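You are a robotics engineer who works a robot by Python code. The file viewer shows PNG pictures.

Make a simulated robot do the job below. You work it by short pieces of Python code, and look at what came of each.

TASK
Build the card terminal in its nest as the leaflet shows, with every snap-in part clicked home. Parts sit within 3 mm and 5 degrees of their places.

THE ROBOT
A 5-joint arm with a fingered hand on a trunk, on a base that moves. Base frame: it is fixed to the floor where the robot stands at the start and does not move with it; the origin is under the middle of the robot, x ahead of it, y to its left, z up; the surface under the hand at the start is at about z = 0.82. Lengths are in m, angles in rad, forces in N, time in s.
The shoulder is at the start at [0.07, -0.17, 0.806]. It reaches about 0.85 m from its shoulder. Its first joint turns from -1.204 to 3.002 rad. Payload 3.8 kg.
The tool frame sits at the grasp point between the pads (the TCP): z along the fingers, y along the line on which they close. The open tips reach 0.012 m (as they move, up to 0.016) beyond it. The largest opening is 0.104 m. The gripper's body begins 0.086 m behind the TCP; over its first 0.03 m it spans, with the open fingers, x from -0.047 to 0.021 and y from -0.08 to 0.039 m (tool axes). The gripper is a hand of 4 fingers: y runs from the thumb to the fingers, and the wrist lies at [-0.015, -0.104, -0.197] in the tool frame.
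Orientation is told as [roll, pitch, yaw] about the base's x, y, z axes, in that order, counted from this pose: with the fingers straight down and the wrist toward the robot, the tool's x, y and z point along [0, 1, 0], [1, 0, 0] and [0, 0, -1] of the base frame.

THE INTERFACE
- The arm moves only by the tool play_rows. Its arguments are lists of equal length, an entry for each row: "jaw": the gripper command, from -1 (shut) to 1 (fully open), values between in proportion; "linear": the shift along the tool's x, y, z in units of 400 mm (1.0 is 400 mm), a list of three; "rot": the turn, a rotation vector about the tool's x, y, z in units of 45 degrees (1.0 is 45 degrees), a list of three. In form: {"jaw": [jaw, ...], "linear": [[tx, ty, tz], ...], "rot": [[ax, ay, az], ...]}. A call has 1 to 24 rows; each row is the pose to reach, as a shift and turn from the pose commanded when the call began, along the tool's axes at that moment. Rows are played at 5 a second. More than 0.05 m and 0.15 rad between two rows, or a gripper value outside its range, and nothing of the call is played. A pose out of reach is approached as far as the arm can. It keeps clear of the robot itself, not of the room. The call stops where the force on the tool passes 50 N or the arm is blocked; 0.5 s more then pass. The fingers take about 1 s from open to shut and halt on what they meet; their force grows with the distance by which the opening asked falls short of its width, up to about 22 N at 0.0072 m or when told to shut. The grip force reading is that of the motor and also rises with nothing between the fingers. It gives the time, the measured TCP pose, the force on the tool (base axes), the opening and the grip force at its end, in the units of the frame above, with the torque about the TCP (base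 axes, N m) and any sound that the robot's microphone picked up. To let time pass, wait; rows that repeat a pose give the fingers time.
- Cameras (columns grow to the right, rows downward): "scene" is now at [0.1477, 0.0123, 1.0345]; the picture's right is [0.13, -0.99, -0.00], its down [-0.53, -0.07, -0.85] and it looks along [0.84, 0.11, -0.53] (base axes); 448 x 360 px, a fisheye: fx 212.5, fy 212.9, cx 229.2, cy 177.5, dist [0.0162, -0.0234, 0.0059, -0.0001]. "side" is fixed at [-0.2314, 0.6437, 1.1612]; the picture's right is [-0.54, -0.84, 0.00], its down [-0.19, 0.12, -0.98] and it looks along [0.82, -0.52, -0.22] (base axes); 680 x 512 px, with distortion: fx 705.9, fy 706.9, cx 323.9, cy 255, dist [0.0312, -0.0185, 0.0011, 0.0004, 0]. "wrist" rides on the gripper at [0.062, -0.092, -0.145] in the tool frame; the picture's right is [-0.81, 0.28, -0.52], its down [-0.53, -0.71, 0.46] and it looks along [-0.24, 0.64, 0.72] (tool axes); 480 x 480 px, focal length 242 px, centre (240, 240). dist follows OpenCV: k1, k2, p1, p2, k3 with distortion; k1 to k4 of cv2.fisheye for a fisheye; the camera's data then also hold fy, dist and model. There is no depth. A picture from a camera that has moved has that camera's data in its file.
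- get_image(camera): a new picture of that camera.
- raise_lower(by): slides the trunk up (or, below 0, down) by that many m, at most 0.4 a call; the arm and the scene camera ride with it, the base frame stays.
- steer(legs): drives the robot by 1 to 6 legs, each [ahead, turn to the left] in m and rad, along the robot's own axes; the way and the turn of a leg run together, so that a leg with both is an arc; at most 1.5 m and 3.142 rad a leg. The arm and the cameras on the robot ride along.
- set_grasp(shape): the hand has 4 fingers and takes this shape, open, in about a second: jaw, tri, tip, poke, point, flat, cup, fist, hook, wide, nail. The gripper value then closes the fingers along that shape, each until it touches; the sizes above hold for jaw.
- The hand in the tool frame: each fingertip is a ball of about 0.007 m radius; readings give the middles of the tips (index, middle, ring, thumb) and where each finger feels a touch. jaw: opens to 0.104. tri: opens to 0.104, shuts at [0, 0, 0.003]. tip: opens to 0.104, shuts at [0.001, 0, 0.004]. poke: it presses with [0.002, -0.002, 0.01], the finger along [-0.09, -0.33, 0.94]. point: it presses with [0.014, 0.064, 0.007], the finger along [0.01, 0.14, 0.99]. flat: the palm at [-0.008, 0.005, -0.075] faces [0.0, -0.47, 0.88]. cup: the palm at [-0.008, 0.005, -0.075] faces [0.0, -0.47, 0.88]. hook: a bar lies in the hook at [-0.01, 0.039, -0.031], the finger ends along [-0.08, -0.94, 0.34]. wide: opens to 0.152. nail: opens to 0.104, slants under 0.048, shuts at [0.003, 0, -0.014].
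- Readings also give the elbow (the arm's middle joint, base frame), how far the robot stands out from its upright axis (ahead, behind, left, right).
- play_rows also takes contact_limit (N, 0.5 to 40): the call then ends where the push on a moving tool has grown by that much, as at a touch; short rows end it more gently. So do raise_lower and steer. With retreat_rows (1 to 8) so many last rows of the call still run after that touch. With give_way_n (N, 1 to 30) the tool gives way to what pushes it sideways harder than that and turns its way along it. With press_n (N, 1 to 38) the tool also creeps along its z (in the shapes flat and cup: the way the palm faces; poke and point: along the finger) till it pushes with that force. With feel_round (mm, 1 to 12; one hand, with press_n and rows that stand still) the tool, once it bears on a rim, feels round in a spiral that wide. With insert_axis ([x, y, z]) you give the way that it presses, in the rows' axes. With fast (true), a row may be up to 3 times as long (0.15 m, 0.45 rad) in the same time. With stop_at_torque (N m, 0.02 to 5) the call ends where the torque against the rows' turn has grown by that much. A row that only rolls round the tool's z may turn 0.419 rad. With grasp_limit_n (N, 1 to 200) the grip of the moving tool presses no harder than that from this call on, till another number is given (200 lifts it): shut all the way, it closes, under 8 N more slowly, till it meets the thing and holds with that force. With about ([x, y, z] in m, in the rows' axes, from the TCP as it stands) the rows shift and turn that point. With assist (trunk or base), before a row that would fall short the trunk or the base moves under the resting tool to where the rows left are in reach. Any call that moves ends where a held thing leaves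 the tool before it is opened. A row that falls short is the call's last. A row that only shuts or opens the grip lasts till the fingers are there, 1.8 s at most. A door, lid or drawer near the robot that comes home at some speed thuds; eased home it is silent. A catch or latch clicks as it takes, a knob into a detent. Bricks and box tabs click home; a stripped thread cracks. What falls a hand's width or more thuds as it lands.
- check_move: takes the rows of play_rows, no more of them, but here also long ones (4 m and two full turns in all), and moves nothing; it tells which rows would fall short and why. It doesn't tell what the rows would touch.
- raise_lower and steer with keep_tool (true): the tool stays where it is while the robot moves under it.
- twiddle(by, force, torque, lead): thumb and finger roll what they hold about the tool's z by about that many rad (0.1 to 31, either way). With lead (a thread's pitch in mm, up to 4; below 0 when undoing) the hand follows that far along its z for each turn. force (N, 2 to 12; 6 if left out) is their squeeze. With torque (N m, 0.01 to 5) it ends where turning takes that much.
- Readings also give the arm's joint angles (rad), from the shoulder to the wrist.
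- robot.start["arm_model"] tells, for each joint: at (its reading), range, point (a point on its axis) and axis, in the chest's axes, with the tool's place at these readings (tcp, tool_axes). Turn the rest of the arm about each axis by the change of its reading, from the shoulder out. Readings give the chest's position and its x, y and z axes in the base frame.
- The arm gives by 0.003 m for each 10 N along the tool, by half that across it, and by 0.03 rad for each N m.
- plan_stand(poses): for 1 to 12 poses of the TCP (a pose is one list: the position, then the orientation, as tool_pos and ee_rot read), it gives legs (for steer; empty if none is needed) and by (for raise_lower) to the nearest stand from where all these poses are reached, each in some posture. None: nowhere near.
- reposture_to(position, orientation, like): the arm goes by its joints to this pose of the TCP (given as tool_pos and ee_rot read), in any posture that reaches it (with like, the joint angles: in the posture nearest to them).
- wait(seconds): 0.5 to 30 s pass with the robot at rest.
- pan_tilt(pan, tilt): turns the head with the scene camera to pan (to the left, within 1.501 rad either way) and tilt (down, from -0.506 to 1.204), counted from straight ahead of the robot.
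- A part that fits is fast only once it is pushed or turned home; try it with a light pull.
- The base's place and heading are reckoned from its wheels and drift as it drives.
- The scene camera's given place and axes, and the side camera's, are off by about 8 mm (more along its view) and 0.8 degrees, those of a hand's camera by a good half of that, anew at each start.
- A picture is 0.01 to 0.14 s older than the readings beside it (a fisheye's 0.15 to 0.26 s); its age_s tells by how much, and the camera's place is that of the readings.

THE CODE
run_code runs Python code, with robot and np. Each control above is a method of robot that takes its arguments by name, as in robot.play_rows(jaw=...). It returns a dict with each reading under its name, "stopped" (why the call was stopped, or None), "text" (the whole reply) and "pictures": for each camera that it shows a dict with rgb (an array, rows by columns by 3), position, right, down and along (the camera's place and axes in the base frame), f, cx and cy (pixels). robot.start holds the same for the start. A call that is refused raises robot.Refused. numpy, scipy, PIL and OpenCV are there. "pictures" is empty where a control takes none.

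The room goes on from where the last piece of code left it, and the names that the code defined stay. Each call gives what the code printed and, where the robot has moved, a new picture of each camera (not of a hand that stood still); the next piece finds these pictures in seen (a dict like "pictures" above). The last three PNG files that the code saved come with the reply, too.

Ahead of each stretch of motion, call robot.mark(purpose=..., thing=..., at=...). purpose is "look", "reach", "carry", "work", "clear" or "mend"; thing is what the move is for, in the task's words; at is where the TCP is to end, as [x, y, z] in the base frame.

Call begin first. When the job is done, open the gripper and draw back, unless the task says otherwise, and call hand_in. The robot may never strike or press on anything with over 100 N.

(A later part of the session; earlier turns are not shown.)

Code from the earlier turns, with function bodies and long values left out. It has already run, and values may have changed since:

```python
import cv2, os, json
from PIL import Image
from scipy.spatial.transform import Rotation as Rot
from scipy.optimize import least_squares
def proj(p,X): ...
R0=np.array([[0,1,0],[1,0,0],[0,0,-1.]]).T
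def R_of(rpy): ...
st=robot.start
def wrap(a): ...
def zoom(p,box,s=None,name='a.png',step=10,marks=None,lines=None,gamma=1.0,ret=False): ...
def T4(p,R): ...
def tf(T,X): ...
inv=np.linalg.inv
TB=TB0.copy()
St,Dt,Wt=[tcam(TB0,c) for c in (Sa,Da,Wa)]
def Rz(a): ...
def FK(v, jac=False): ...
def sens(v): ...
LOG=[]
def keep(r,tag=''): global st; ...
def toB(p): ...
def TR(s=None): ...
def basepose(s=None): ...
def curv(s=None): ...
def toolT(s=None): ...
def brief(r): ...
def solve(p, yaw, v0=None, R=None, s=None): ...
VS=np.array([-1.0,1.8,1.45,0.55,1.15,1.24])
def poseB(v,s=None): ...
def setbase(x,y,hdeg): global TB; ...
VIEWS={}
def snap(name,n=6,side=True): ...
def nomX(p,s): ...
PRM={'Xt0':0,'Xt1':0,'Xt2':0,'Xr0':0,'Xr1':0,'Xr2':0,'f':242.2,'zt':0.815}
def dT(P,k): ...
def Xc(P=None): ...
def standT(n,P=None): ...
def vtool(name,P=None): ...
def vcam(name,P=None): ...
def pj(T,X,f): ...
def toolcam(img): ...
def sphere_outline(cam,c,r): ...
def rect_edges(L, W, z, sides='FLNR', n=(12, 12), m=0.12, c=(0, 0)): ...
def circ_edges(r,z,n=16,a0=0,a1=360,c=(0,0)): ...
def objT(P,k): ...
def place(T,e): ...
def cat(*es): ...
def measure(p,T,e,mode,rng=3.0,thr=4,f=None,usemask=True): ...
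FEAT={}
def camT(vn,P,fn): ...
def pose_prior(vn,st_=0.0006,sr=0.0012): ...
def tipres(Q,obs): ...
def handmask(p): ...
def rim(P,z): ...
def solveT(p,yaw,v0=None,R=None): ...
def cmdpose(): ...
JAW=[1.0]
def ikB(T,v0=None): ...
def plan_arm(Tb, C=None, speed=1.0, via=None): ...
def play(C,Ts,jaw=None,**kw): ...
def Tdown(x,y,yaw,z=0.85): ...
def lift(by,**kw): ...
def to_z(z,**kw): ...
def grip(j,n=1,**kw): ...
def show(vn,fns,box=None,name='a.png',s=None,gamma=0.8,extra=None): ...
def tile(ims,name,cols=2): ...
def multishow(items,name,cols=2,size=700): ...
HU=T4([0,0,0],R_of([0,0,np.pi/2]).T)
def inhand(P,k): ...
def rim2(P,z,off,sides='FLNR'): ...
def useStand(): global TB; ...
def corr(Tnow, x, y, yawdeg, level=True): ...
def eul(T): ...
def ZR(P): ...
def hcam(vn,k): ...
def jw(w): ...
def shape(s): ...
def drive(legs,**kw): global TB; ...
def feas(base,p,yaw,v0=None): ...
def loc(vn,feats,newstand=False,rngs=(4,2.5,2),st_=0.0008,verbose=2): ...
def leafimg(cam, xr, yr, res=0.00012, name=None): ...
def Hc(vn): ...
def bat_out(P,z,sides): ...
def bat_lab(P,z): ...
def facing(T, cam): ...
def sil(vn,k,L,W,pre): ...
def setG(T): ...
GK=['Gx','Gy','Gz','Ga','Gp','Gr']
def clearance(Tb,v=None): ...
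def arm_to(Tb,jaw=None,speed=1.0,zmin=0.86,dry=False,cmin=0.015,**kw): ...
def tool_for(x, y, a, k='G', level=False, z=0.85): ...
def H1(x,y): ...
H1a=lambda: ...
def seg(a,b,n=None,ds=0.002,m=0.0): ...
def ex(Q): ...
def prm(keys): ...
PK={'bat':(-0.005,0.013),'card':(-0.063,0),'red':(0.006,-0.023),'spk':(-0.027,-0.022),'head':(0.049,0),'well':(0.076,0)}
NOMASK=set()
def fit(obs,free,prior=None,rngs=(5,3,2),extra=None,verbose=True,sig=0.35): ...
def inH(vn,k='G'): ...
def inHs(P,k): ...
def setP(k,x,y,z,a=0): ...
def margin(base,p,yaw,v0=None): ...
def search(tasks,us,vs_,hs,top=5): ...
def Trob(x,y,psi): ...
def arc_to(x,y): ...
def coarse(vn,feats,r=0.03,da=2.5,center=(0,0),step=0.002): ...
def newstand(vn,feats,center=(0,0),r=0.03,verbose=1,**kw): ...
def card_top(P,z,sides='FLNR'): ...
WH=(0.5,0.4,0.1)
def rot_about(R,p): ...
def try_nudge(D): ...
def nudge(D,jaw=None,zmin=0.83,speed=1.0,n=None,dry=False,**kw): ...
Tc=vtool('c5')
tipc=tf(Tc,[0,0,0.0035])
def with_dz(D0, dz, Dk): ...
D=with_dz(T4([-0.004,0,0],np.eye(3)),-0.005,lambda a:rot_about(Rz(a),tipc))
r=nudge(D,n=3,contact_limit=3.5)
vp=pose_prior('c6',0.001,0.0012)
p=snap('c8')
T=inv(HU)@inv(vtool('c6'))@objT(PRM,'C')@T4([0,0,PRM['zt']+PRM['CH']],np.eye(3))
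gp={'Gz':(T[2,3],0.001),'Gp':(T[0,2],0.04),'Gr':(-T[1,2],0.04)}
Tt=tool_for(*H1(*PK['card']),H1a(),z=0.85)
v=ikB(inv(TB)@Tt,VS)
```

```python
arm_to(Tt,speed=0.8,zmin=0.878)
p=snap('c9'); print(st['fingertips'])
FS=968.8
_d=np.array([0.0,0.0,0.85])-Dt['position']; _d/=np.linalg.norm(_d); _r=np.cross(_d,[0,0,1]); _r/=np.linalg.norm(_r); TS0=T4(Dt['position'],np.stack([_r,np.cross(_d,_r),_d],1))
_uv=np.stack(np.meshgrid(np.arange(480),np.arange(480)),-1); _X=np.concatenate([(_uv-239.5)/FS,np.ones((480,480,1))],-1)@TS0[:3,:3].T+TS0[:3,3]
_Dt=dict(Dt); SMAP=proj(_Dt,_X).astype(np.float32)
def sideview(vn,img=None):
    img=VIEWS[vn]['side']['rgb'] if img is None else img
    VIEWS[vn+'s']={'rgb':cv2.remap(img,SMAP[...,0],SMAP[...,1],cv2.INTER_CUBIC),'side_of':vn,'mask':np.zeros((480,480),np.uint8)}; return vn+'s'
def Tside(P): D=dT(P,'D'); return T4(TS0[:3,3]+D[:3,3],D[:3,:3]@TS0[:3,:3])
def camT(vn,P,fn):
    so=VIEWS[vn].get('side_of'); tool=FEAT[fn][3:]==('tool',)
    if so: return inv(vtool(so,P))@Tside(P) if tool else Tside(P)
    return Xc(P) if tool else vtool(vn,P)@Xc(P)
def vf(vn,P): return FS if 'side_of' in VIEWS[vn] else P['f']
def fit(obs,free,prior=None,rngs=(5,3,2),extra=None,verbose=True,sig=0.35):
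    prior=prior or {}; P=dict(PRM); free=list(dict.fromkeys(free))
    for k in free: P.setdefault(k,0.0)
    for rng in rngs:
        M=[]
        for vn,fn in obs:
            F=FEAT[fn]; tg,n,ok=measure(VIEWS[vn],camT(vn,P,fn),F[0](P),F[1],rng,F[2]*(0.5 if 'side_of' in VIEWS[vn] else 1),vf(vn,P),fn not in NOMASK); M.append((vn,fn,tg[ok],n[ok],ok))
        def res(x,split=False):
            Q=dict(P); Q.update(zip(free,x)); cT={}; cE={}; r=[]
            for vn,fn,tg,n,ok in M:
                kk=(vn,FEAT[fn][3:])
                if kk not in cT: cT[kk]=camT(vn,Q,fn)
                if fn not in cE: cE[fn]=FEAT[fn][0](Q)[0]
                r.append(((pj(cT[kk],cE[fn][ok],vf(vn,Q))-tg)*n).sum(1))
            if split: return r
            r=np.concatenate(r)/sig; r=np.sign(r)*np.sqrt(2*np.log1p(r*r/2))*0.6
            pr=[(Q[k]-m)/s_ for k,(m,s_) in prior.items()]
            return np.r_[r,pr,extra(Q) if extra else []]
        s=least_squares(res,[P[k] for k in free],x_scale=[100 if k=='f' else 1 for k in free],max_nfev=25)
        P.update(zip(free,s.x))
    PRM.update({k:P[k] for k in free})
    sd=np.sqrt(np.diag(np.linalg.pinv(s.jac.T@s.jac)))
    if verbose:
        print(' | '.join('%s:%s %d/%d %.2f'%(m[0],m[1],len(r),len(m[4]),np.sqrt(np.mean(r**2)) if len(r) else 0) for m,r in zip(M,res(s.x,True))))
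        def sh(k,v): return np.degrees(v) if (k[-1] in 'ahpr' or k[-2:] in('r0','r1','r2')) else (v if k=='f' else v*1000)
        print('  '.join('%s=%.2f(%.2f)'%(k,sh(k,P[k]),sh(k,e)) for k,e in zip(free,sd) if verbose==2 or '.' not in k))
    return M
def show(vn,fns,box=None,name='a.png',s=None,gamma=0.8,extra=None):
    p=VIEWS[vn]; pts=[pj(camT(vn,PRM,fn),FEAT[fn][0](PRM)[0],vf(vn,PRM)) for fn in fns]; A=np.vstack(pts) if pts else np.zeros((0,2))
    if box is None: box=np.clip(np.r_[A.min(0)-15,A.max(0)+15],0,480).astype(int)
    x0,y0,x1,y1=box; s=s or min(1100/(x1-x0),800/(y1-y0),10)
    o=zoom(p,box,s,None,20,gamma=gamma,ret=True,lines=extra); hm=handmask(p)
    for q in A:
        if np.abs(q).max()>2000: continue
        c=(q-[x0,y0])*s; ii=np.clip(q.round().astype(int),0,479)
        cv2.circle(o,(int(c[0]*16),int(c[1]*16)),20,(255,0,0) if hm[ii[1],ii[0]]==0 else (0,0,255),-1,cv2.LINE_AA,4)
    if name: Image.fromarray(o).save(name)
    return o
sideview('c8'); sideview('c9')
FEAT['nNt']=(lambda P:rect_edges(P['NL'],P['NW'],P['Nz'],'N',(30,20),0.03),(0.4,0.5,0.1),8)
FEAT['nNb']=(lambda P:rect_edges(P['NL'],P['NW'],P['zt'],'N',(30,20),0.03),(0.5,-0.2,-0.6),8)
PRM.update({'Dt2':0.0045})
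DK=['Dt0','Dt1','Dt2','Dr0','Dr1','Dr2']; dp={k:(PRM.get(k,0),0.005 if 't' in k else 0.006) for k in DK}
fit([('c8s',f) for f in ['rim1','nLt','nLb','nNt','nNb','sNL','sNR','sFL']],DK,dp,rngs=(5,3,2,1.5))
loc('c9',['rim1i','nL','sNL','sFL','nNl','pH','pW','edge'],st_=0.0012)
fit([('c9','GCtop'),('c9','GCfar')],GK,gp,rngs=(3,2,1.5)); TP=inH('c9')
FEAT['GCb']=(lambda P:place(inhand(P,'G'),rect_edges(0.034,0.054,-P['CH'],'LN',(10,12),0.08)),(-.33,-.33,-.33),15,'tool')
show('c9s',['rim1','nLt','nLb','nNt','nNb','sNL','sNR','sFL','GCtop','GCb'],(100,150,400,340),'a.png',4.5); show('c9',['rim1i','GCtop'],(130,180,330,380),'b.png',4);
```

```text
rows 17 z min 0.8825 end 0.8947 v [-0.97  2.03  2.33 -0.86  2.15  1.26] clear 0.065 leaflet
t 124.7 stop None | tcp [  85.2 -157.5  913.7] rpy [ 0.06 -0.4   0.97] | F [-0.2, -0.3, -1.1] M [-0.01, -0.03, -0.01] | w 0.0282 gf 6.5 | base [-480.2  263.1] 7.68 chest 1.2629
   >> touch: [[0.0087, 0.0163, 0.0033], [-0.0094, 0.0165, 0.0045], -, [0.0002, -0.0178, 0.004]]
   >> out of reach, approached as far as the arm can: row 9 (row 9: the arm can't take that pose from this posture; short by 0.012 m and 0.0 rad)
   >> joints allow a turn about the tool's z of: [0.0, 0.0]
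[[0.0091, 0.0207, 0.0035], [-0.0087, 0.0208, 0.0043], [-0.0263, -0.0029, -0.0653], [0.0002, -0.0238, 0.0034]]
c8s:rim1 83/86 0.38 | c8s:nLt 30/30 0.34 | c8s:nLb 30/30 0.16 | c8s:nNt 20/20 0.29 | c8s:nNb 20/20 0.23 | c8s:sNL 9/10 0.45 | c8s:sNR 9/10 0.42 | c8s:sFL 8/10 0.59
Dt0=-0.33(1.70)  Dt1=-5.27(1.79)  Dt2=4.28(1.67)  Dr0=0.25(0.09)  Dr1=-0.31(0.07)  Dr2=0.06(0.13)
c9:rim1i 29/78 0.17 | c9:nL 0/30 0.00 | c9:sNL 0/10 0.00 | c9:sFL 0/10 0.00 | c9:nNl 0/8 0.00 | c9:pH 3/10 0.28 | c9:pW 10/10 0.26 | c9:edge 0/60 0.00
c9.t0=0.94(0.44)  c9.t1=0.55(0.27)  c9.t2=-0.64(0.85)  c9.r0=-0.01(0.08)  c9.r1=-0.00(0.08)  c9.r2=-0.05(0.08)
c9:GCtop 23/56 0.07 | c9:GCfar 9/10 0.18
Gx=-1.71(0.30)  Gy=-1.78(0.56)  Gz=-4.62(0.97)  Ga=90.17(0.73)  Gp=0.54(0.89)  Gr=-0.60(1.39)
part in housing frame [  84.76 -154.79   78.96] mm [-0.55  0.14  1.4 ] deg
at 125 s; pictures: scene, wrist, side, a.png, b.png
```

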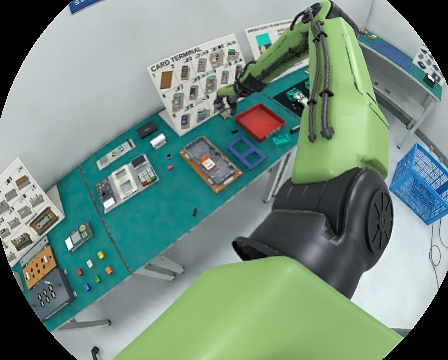

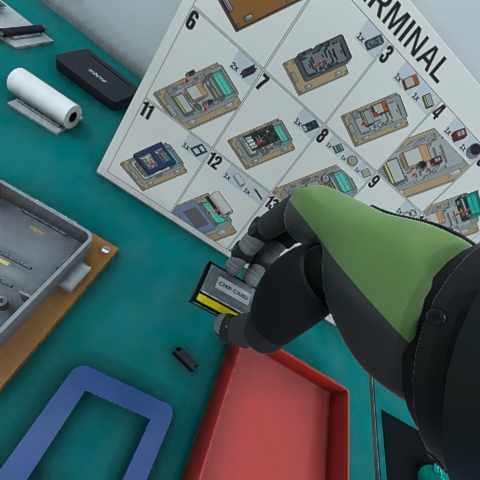

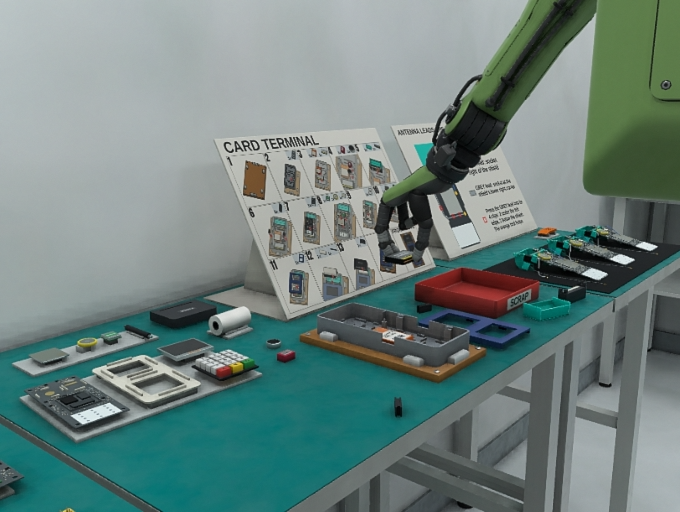

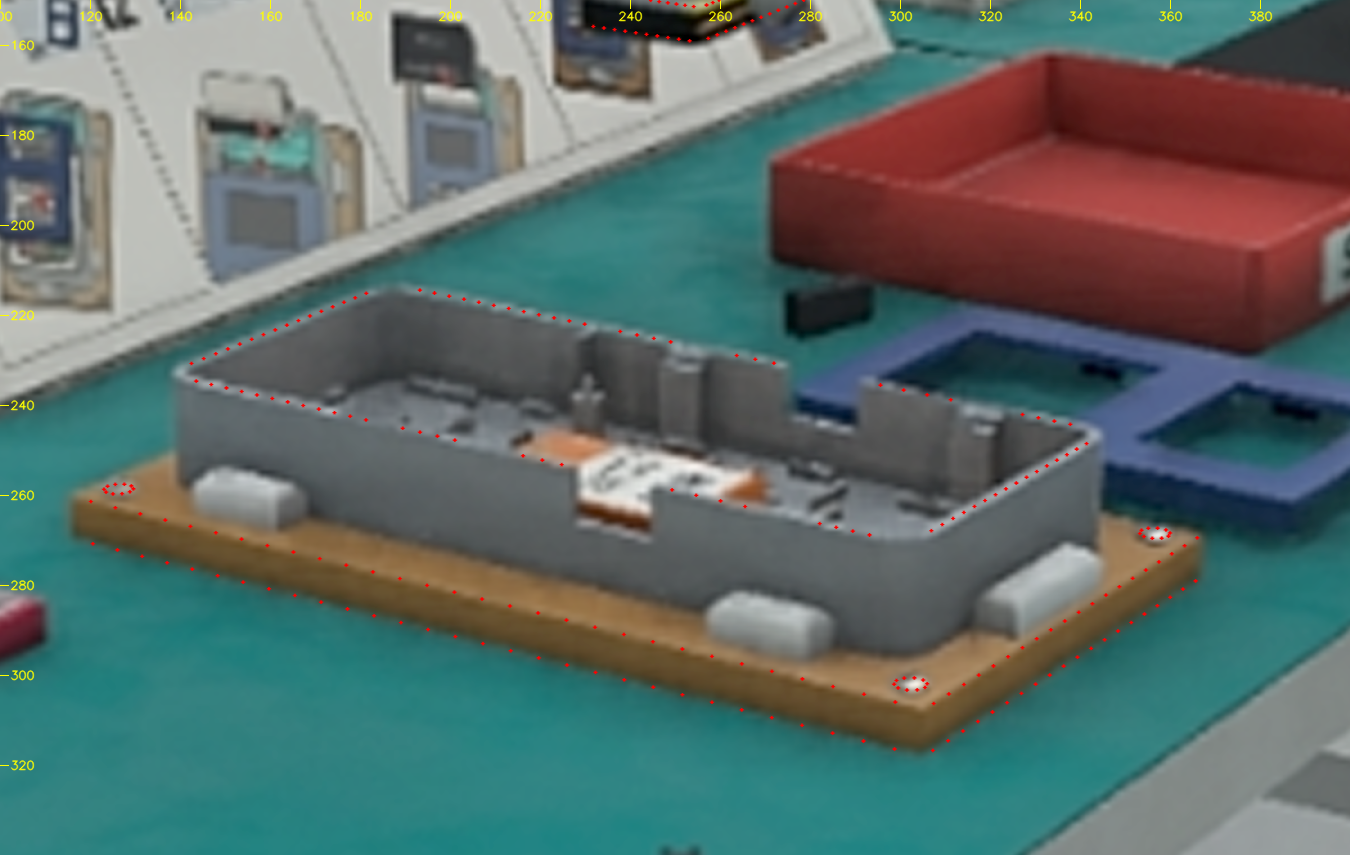

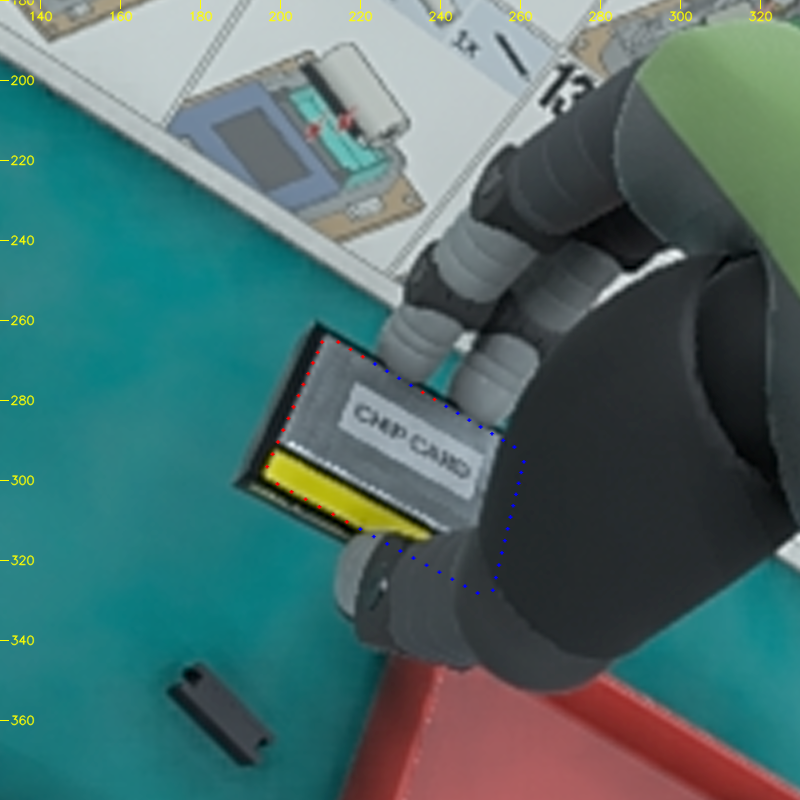

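```python
C=cmdpose(); print('cmd',eul(TB@C),'meas',eul(toolT()))
print(ikB(C),ikB(T4(st['tool_pos'],R_of(st['ee_rot']))),curv())
for tag,s_ in LOG[-14:]:
    v=curv(s_); T=poseB(v,s_); d=Rz(-s_['robot x, y, heading'][2])@(np.array(s_['tool_pos'])-T[:3,3])
    print(tag,(d*1000).round(1),np.degrees(Rot.from_matrix(R_of(s_['ee_rot'])@T[:3,:3].T).as_rotvec()).round(2),v)
def chk(C,Ts):
    Ci=inv(C); lin=[((Ci@T)[:3,3]/0.4).tolist() for T in Ts]; rot=[(Rot.from_matrix((Ci@T)[:3,:3]).as_rotvec()/(np.pi/4)).tolist() for T in Ts]
    return robot.check_move(jaw=[0]*len(Ts),linear=lin,rot=rot)['text'].split('\n')[0]
C,Ts=arm_to(Tt,speed=0.8,dry=True); print(chk(C,Ts))
```

```text
cmd [  83.15 -158.22  913.91] mm [179.49   0.16  91.06] deg meas [  85.22 -157.5   913.7 ] mm [179.6   -0.06  90.97] deg
[-0.959   2.0699  1.5651 -0.0769  2.1614  1.2645] [-0.9602  2.0775  1.5589 -0.0683  2.1726  1.2627] [-0.962   2.084   1.569  -0.079   2.178   1.2629]
trunk [ 0.7  5.4 -0.2] [-0.03  0.01  0.08] [-1.047   2.149   1.232   1.143   0.77    1.3992]
rows [ 0.9  4.9 -0.4] [-0.15  0.05  0.1 ] [-0.965   1.902   2.169  -0.709   2.044   1.4016]
steer [ 0.2 -3.   1.5] [ 0.09 -0.   -0.19] [-0.967   1.908   2.168  -0.707   2.047   1.4008]
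rows [-1.2 -3.4 -0.4] [ 0.15  0.03 -0.01] [-0.983   2.133   0.801   0.677   2.241   1.4008]
trunk [-0.3 -3.7 -0.6] [ 0.11  0.02 -0.12] [-0.983   2.131   0.806   0.67    2.239   1.1481]
rows [ 0.2 -2.4  2. ] [-0.07 -0.02  0.08] [-0.962   2.145   0.712   0.794   2.222   1.1416]
trunk [-1.  -3.4 -0.4] [ 0.02 -0.14 -0.17] [-0.963   2.143   0.723   0.782   2.22    1.0416]
trunk [-0.9 -3.1  0.4] [ 0.05 -0.12 -0.07] [-0.962   2.142   0.721   0.782   2.22    1.0204]
rows [-1.2 -3.7 -0.2] [-0.08 -0.07 -0.22] [-0.934   2.119   0.763   0.74    2.197   1.0203]
rows [ 0.  -2.4  1. ] [-0.12  0.   -0.12] [-0.934   2.112   0.775   0.737   2.175   1.0204]
grip [-0.5 -2.1  1. ] [0.1  0.07 0.02] [-0.934   2.112   0.773   0.738   2.176   1.0204]
trunk [ 0.1 -4.2 -1.6] [ 0.12 -0.06 -0.08] [-0.932   2.11    0.778   0.733   2.173   1.0707]
trunk [ 0.2 -3.9 -1.3] [ 0.03 -0.13 -0.02] [-0.932   2.108   0.782   0.73    2.173   1.2629]
rows [-0.2 -3.6  0.4] [ 0.07 -0.04 -0.04] [-0.962   2.084   1.569  -0.079   2.178   1.2629]
rows 9 z min 0.8855 end 0.8971 v [-0.97  2.03  2.33 -0.86  2.15  1.26] clear 0.079 leaflet
[[75, -146, 908], [47, -108, 893], [8, -64, 886], [-32, -25, 889], [-61, -1, 897]]
every row is in reach
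at 125 s; pictures: scene, wrist, side
```

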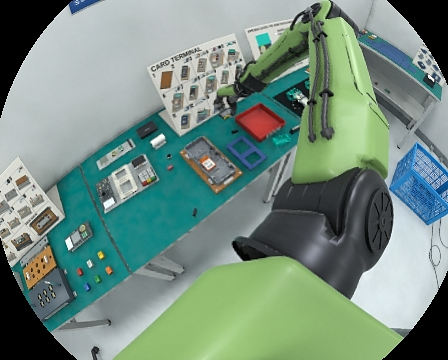

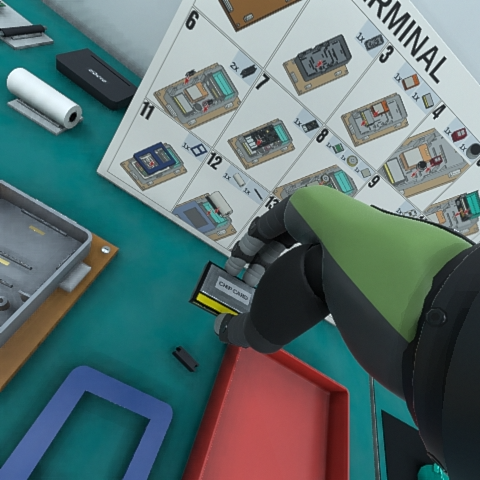

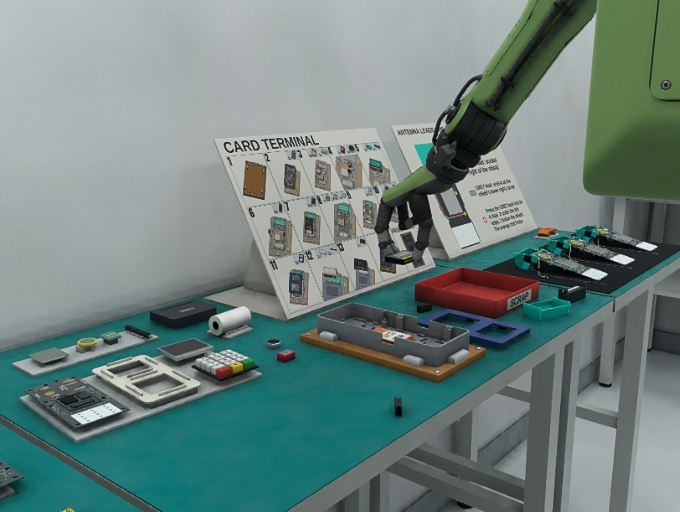

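```python
def TR(s=None):
    s=s or st; x,y,h=s['robot x, y, heading']
    L=[]
    for tag,q in LOG[::-1]:
        L.append(q)
        if tag=='steer' or len(L)>=12: break
    key=(len(LOG),x,y,h)
    if getattr(TR,'key',None)==key: return TR.val
    dh=[];Ps=[]
    for q in L:
        p,R,_=FK(curv(q)); A=R_of(q['ee_rot'])@R.T; dh.append(wrap(np.arctan2(A[1,0],A[0,0])-h)); Ps.append((p,np.array(q['tool_pos'])))
    hh=h+np.mean(dh); t=np.mean([b-Rz(hh)@a for a,b in Ps],0)
    TR.key=key; TR.val=T4([t[0],t[1],t[2]*len(L)/(len(L)+2)],Rz(hh)); return TR.val
def arm_to(Tb,jaw=None,speed=1.0,zmin=0.86,dry=False,cmin=0.015,**kw):
    C,Ts,vt,need=plan_arm(Tb,speed=speed); zs=[T[2,3] for T in Ts]; cl=min(clearance(TB@T,ikB(T,vt)) for T in Ts)
    ck=chk(C,Ts[:24])
    if dry or len(Ts)>2: print('rows',len(Ts),'z min %.4f end %.4f'%(min(zs),zs[-1]),'v',vt.round(2),'clear %.3f %s'%cl)
    if dry:
        print([((TB@T)[:3,3]*1000).round().astype(int).tolist() for T in Ts[::2]],ck); return C,Ts
    assert min(zs)>zmin,('too low',min(zs)); assert cl[0]>cmin,cl; assert ck.startswith('every'),ck
    r=play(C,Ts,jaw,**kw); brief(r); assert 'out of reach' not in r['text']; return r
print(ikB(cmdpose()),curv())
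arm_to(Tt,speed=0.8,zmin=0.878)
p=snap('c10'); sideview('c10')
loc('c10',['rim1i','nL','sNL','sFL','nNl','pH','pW','edge'],st_=0.0012)
fit([('c10','GCtop'),('c10','GCfar')],GK,gp,rngs=(3,2,1.5)); TP=inH('c10')
tile([show('c10s',['rim1','GCtop','GCb'],(230,170,360,290),None,6), show('c10',['rim1i','GCtop'],(130,180,330,380),None,3.6)],'a.png');
```

```text
[-0.9588  2.0738  1.5747 -0.0857  2.1642  1.2646] [-0.962   2.084   1.569  -0.079   2.178   1.2629]
rows 9 z min 0.8868 end 0.8990 v [-0.97  2.05  2.34 -0.86  2.16  1.26] clear 0.079 leaflet
t 126.9 stop stopped in row 9: the held thing left the tool; the commanded pose is now the measured one | tcp [-42.  -16.4 890.8] rpy [ 0.06 -0.34 -0.23] | F [0.4, 0.0, 0.6] M [0.01, 0.01, 0.0] | w 0.0113 gf 0.0 | base [-479.6  260.6] 7.61 chest 1.2616
   >> joints allow a turn about the tool's z of: [0.0, -0.175]
   >> stopped in row 9: the held thing left the tool; the commanded pose is now the measured one
c10:rim1i 58/78 0.33 | c10:nL 30/30 0.19 | c10:sNL 10/10 0.43 | c10:sFL 10/10 0.82 | c10:nNl 8/8 0.55 | c10:pH 5/10 1.11 | c10:pW 1/10 1.48 | c10:edge 8/60 0.12
c10.t0=1.20(0.09)  c10.t1=-0.98(0.11)  c10.t2=0.73(0.22)  c10.r0=-0.04(0.08)  c10.r1=-0.08(0.06)  c10.r2=-0.11(0.05)
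c10:GCtop 1/56 0.00 | c10:GCfar 1/10 0.00
Gx=-1.00(0.69)  Gy=-0.40(0.90)  Gz=-4.60(1.00)  Ga=107.54(0.00)  Gp=0.17(2.29)  Gr=-1.26(2.29)
part in housing frame [-41.48 -16.57  57.46] mm [-1.37 -0.24 17.5 ] deg
at 127 s; pictures: scene, wrist, side, a.png
```

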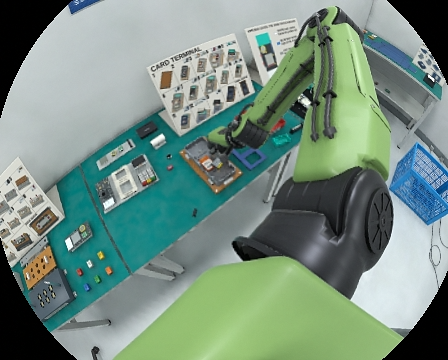

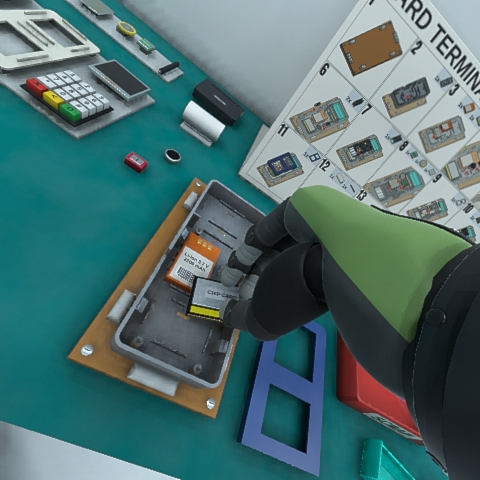

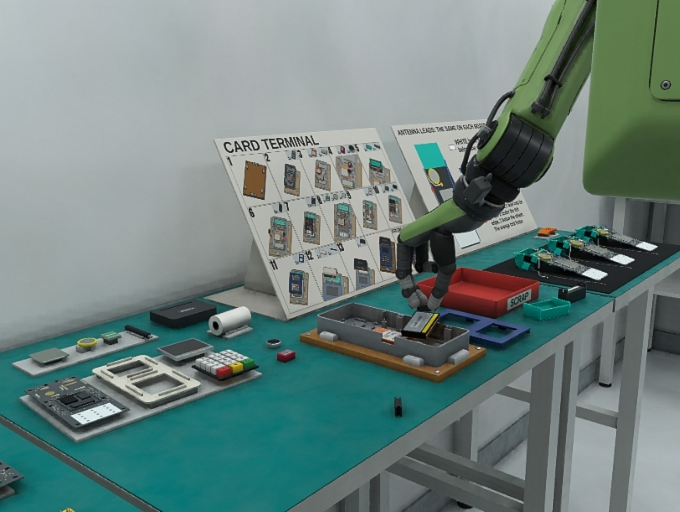

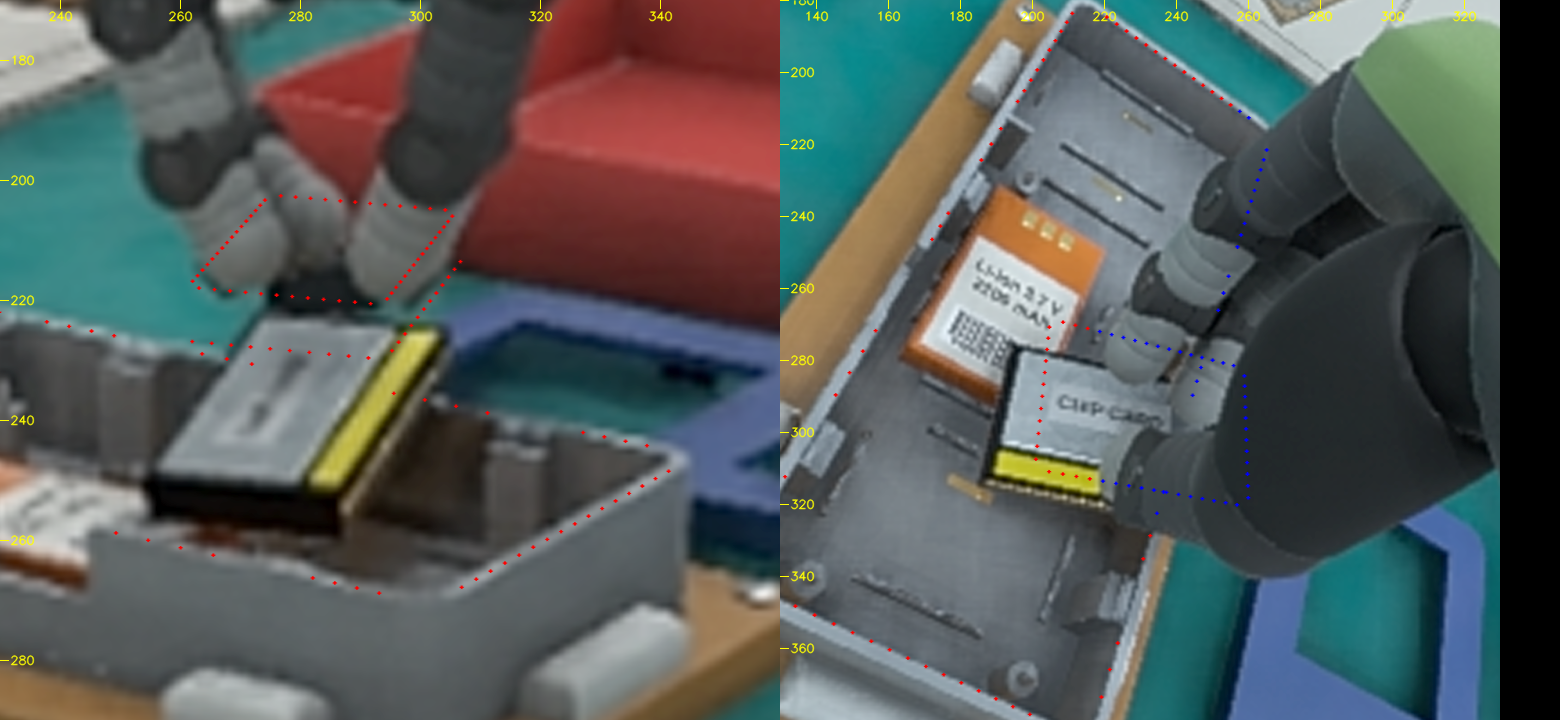

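```python
robot.mark(purpose='mend',thing='card reader',at=toB([-0.04,-0.02,0.86]).tolist())
loc('c10',['rim1i','nL','sNL','nNl','nNr','sNR','edge'],st_=0.0012)
A=np.array([[-0.01575,0.02443,0],[0.01575,0.02443,0],[0.01575,-0.02443,0],[-0.01575,-0.02443,0]])
ow=[(130+(990-780)/3.6,180+475/3.6),(130+(1016-780)/3.6,180+350/3.6)]
os_=[(230+310/6,170+488/6),(230+153/6,170+478/6),(230+257/6,170+319/6),(230+443/6,170+328/6)]
Tw=vtool('c10')@Xc(); Ts_=Tside(PRM)
def f(x):
    Q={**PRM,**dict(zip(['C1x','C1y','C1z','C1a','C1p','C1r'],x))}; X=tf(inHs(Q,'C1'),A)
    return np.r_[(pj(Tw,X[:2],PRM['f'])-ow).ravel(),(pj(Ts_,X,FS)-os_).ravel()]
s=least_squares(f,[-0.03,-0.02,0.03,0.3,0,-0.3]); print(s.x,s.fun); C1K=['C1x','C1y','C1z','C1a','C1p','C1r']; PRM.update(zip(C1K,s.x))
FEAT['C1top']=(lambda P:place(inHs(P,'C1'),card_top(P,0)),WH,25)
FEAT['C1b']=(lambda P:place(inHs(P,'C1'),rect_edges(0.034,0.054,-P['CH'],'L',(10,12),0.08)),(-.33,-.33,-.33),15)
fit([('c10','C1top'),('c10s','C1top')],C1K,rngs=(2,1.5))
T=objT(PRM,'C1'); print((tf(T,[[x,y,z] for z in(0,-0.008) for x,y in[(-.017,.027),(.017,.027),(.017,-.027),(-.017,-.027)]])*1000).round(1))
tile([show('c10s',['C1top','C1b'],(230,170,360,290),None,6), show('c10',['C1top','C1b'],(160,240,280,360),None,6)],'a.png');
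```

```text
c10:rim1i 58/78 0.37 | c10:nL 30/30 0.18 | c10:sNL 10/10 0.43 | c10:nNl 8/8 0.54 | c10:nNr 8/8 0.50 | c10:sNR 10/10 0.55 | c10:edge 8/60 0.09
c10.t0=1.25(0.09)  c10.t1=-1.01(0.11)  c10.t2=0.85(0.22)  c10.r0=-0.05(0.08)  c10.r1=-0.06(0.06)  c10.r2=-0.08(0.05)
[-0.035  -0.0182  0.0296  0.16    0.0831 -0.2724] [-0.4838 -1.8071  0.5776 -0.19    3.2355  0.4699 -0.5934  0.1858  0.7705  0.03   -1.1048  0.0228]
c10:C1top 28/56 0.13 | c10s:C1top 56/56 0.22
C1x=-35.09(0.17)  C1y=-19.29(0.16)  C1z=29.76(0.17)  C1a=10.43(0.46)  C1p=3.51(0.47)  C1r=-13.84(0.37)
[[-56.9   3.4  24.4]
 [-23.5   9.5  22.3]
 [-13.3 -41.9  35.2]
 [-46.6 -48.1  37.2]
 [-57.    1.4  16.6]
 [-23.7   7.5  14.5]
 [-13.4 -43.9  27.4]
 [-46.8 -50.   29.5]]
at 127 s; pictures: a.png
```

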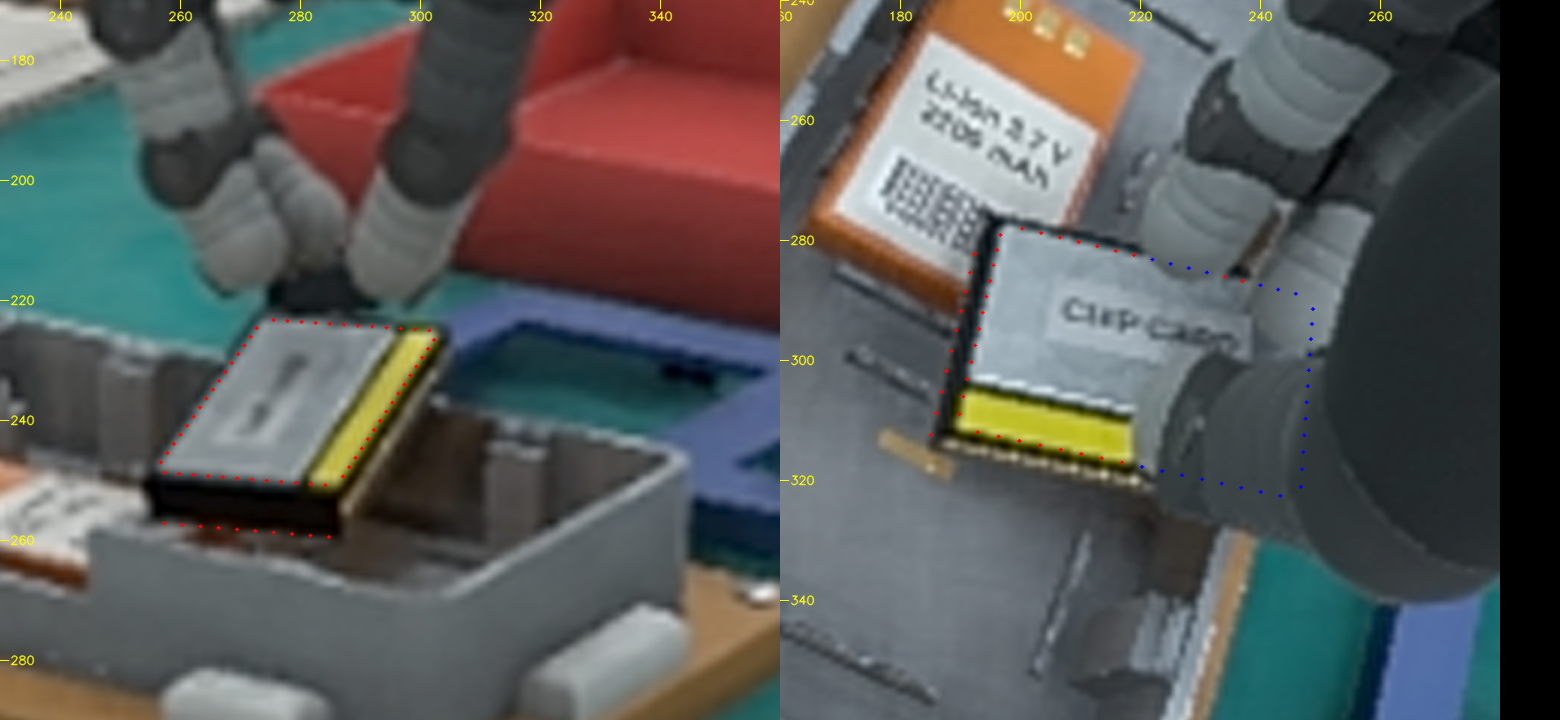

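```python
TC=inHs(PRM,'C1'); Tg=TC@T4([0,0,0.001],R0)
v=ikB(inv(TB)@Tg); print(eul(Tg),v,sens(v),'now',curv(), 'hover z',Tg[2,3]+curv()[5]-v[5])
# tool correction seen by the camera (reading vs fitted)
print(eul(vtool('c10')),eul(toolT()))
C,Ts=arm_to(Tg,dry=True)
```

```text
[-34.72 -18.88 860.19] mm [-176.38   13.81  100.99] deg [-1.134   2.3525  2.2088 -0.875   2.1827  1.2526] dq/dxy 5.6 dq/dyaw 2.2 dh/dx 0.30 dh/dy 0.04 dh/dyaw -0.23 now [-0.963   2.035   2.253  -0.777   2.145   1.2616] hover z 0.8692341172738562
[-40.72 -17.4  891.65] mm [179.6   -0.    89.69] deg [-41.96 -16.4  890.8 ] mm [179.66  -0.06  89.77] deg
rows 3 z min 0.8700 end 0.8700 v [-1.13  2.35  2.21 -0.87  2.18  1.26] clear 0.156 leaflet
[[-40, -21, 885], [-35, -19, 870]] every row is in reach
at 127 s; pictures: scene, wrist, side
```

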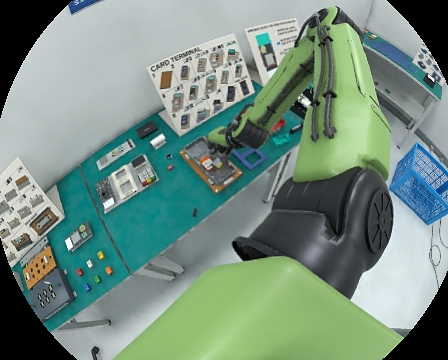

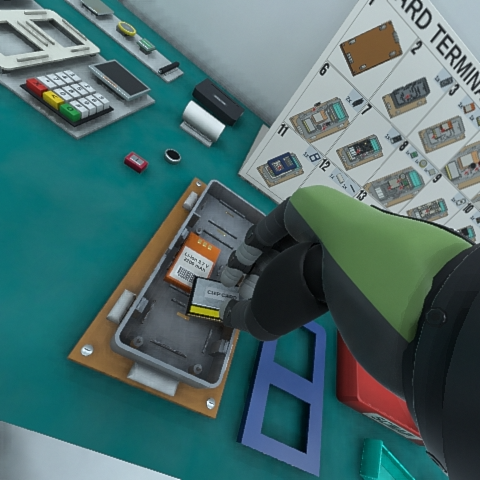

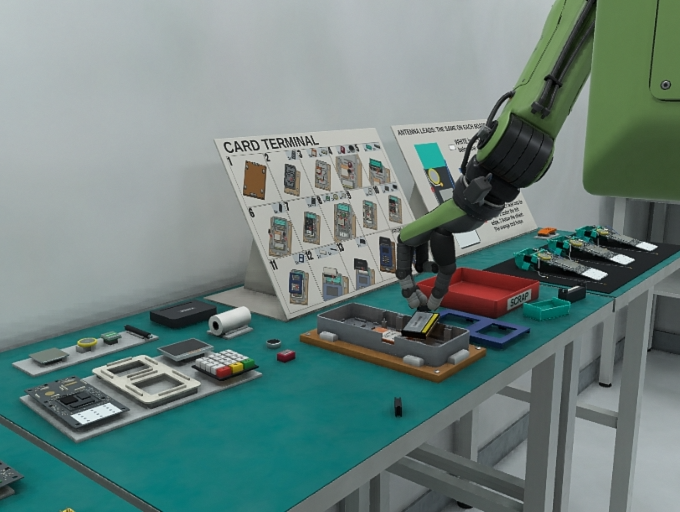

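```python
JAW[0]=jw(0.0113)
grip(jw(0.048))
Tg2=Tg.copy(); Tg2[:3,3]-=[0.001,-0.0008,0]
arm_to(Tg2,speed=0.5)
p=snap('c11'); sideview('c11')
loc('c11',['rim1i','nL','sNL','nNl','nNr','sNR','edge'],st_=0.0012,verbose=1)
fit([('c11','C1top')],C1K,{k:(PRM[k],0.0005 if k[-1] in 'xyz' else 0.01) for k in C1K},rngs=(2,1.5))
print('card in hand',eul(inv(HU)@inv(vtool('c11'))@inHs(PRM,'C1')),st['fingertips'])
tile([show('c11s',['C1top','C1b'],(230,170,360,290),None,6), show('c11',['C1top','C1b'],(160,230,290,360),None,5.5)],'a.png');
```

```text
t 128.1 stop None | tcp [-42.2 -16.  891.3] rpy [ 0.   -0.46 -0.23] | F [0.7, 0.4, 0.7] M [-0.01, 0.0, 0.0] | w 0.0465 gf 0.0 | base [-479.6  260.8] 7.61 chest 1.2622
   >> mean force: [0.01, -0.01, 0.04]
   >> joints allow a turn about the tool's z of: [0.0, -0.175]
   tips [[0.0085, 0.0307, 0.0046], [-0.0097, 0.0309, 0.0045], [-0.0245, -0.0073, -0.0559], [-0.0002, -0.0317, 0.0028]]
rows 6 z min 0.8699 end 0.8699 v [-1.13  2.35  2.21 -0.88  2.18  1.26] clear 0.157 leaflet
t 129.7 stop None | tcp [-35.8 -17.9 868. ] rpy [-13.92   3.61  10.14] | F [0.5, -0.2, -0.1] M [-0.02, 0.05, -0.04] | w 0.0467 gf 0.1 | base [-479.7  260.7] 7.61 chest 1.2622
   >> joints allow a turn about the tool's z of: [0.0, 0.0]
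c11:rim1i 50/78 0.53 | c11:nL 30/30 0.27 | c11:sNL 10/10 0.60 | c11:nNl 8/8 1.50 | c11:nNr 8/8 0.94 | c11:sNR 10/10 0.57 | c11:edge 6/60 0.05

c11:C1top 34/56 0.13
C1x=-35.06(0.26)  C1y=-19.38(0.20)  C1z=29.87(0.39)  C1a=10.79(0.39)  C1p=3.48(0.47)  C1r=-14.02(0.53)
card in hand [-0.87  0.13 -9.67] mm [-0.08 -0.17 90.47] deg [[0.0085, 0.0307, 0.0046], [-0.0097, 0.0309, 0.0045], [-0.0245, -0.0073, -0.0559], [-0.0002, -0.0317, 0.0028]]
at 130 s; pictures: scene, wrist, side, a.png
```

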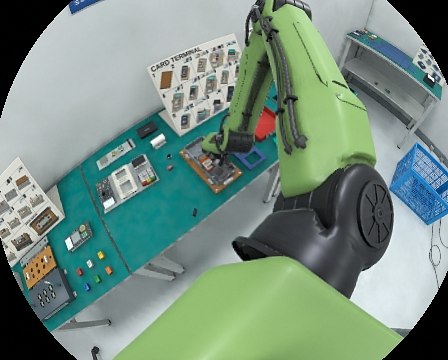

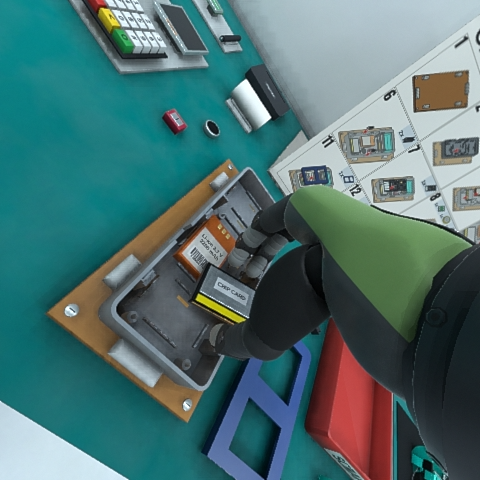

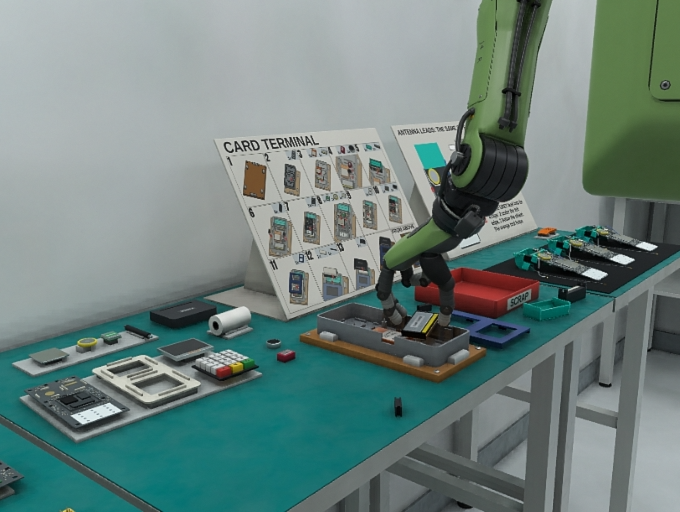

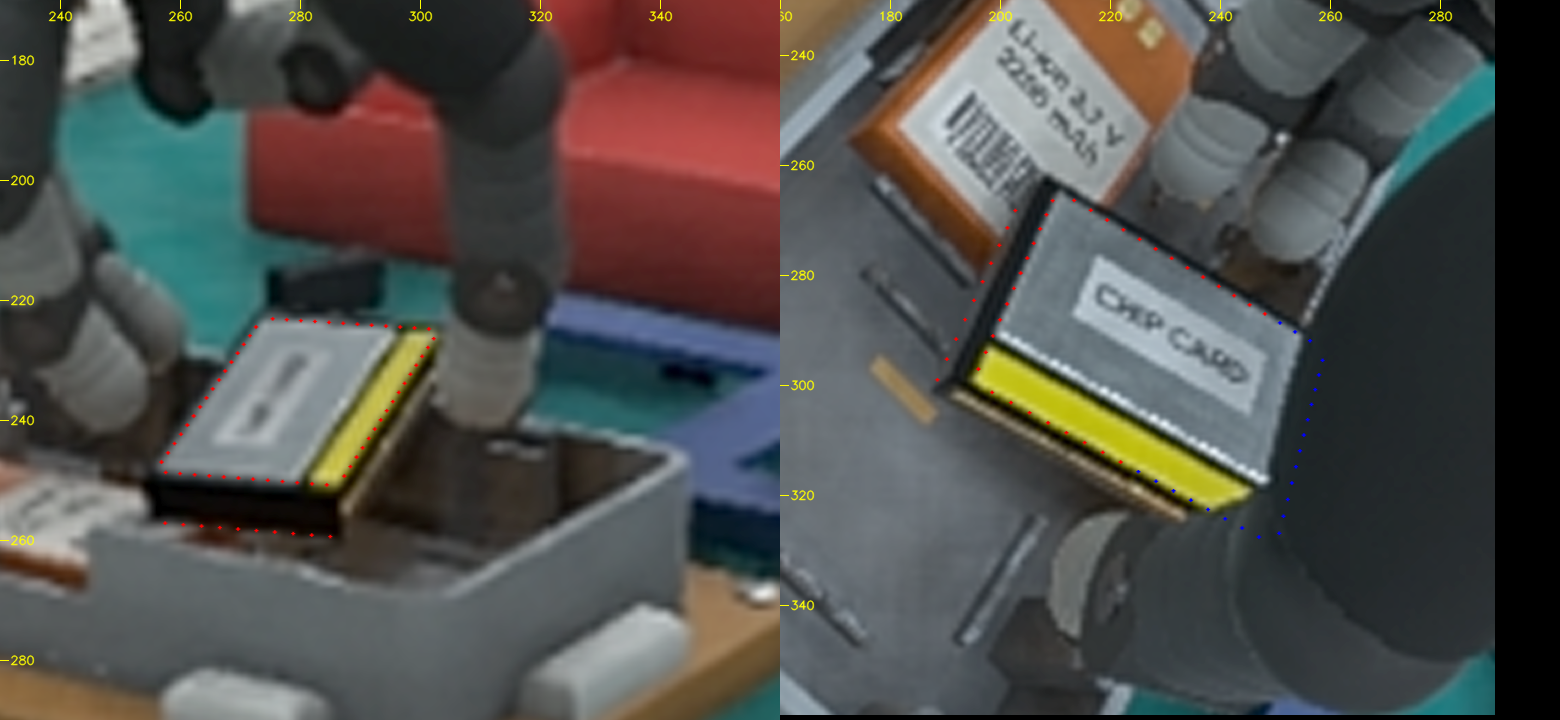

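```python
lift(-0.0095,contact_limit=3)
p=snap('c12',side=False); loc('c12',['rim1i','nL','sNL','nNr','sNR','edge'],st_=0.0012,verbose=0)
T=inv(HU)@inv(vtool('c12'))@inHs(PRM,'C1'); print('card in hand',eul(T)); setG(T)
grip(-1,grasp_limit_n=9)
lift(0.014)
p=snap('c13'); sideview('c13'); print(st['fingertips'])
loc('c13',['rim1i','nL','sNL','nNr','sNR','edge'],st_=0.0012,verbose=0)
gp={'Gz':(T[2,3],0.001),'Gp':(T[0,2],0.04),'Gr':(-T[1,2],0.04)}
fit([('c13','GCtop'),('c13','GCfar'),('c13s','GCtop')],GK,gp,rngs=(4,2,1.5)); TP=inH('c13')
tile([show('c13s',['GCtop','GCb'],(230,160,360,280),None,6), show('c13',['GCtop','GCb'],(160,230,290,360),None,5.5)],'a.png');
```

```text
t 130.8 stop None | tcp [-34.9 -18.7 859.7] rpy [-13.87   3.61  10.08] | F [1.1, 0.3, 1.7] M [0.04, -0.01, 0.05] | w 0.0467 gf 0.1 | base [-479.5  260.7] 7.6 chest 1.2533
   >> touch: [[0.0135, 0.0318, 0.012], -, -, -]
card in hand [ 1.08  0.51 -1.32] mm [-0.13 -0.21 90.43] deg
t 132.2 stop None | tcp [-34.9 -19.  859.2] rpy [-13.98   3.72  10.08] | F [0.0, -0.2, -0.6] M [0.02, -0.01, -0.03] | w 0.0309 gf 8.7 | base [-479.4  260.6] 7.61 chest 1.2535
   >> mean force: [-0.14, 0.09, 0.53]
   >> touch: [[0.0091, 0.0176, 0.0035], [-0.0088, 0.0162, 0.0036], -, [0.0004, -0.0177, 0.0037]]
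   >> joints allow a turn about the tool's z of: [0.0, 0.0]
   tips [[0.009, 0.0221, 0.0031], [-0.0093, 0.0223, 0.0033], [-0.0254, -0.007, -0.0603], [0.0006, -0.0232, 0.0025]]
t 133.2 stop None | tcp [-35.7 -17.4 872.6] rpy [-13.87   3.44  10.08] | F [-0.1, -0.6, -0.8] M [0.0, 0.04, -0.02] | w 0.0297 gf 9.3 | base [-479.4  260.7] 7.6 chest 1.2649
   >> touch: [[0.0084, 0.0169, 0.0044], [-0.0087, 0.0169, 0.0042], -, [0.0006, -0.017, 0.0035]]
[[0.0083, 0.0224, 0.0038], [-0.0093, 0.0223, 0.0033], [-0.0251, -0.0054, -0.0647], [0.0006, -0.0232, 0.0025]]
c13:GCtop 20/56 0.10 | c13:GCfar 10/10 0.33 | c13s:GCtop 48/56 0.37
Gx=0.56(0.16)  Gy=-0.58(0.19)  Gz=-1.77(0.20)  Ga=88.71(0.47)  Gp=0.33(0.51)  Gr=-0.78(0.36)
part in housing frame [-35.75 -18.78  42.97] mm [-14.77   3.56   9.03] deg
at 133 s; pictures: scene, wrist, side, a.png
```

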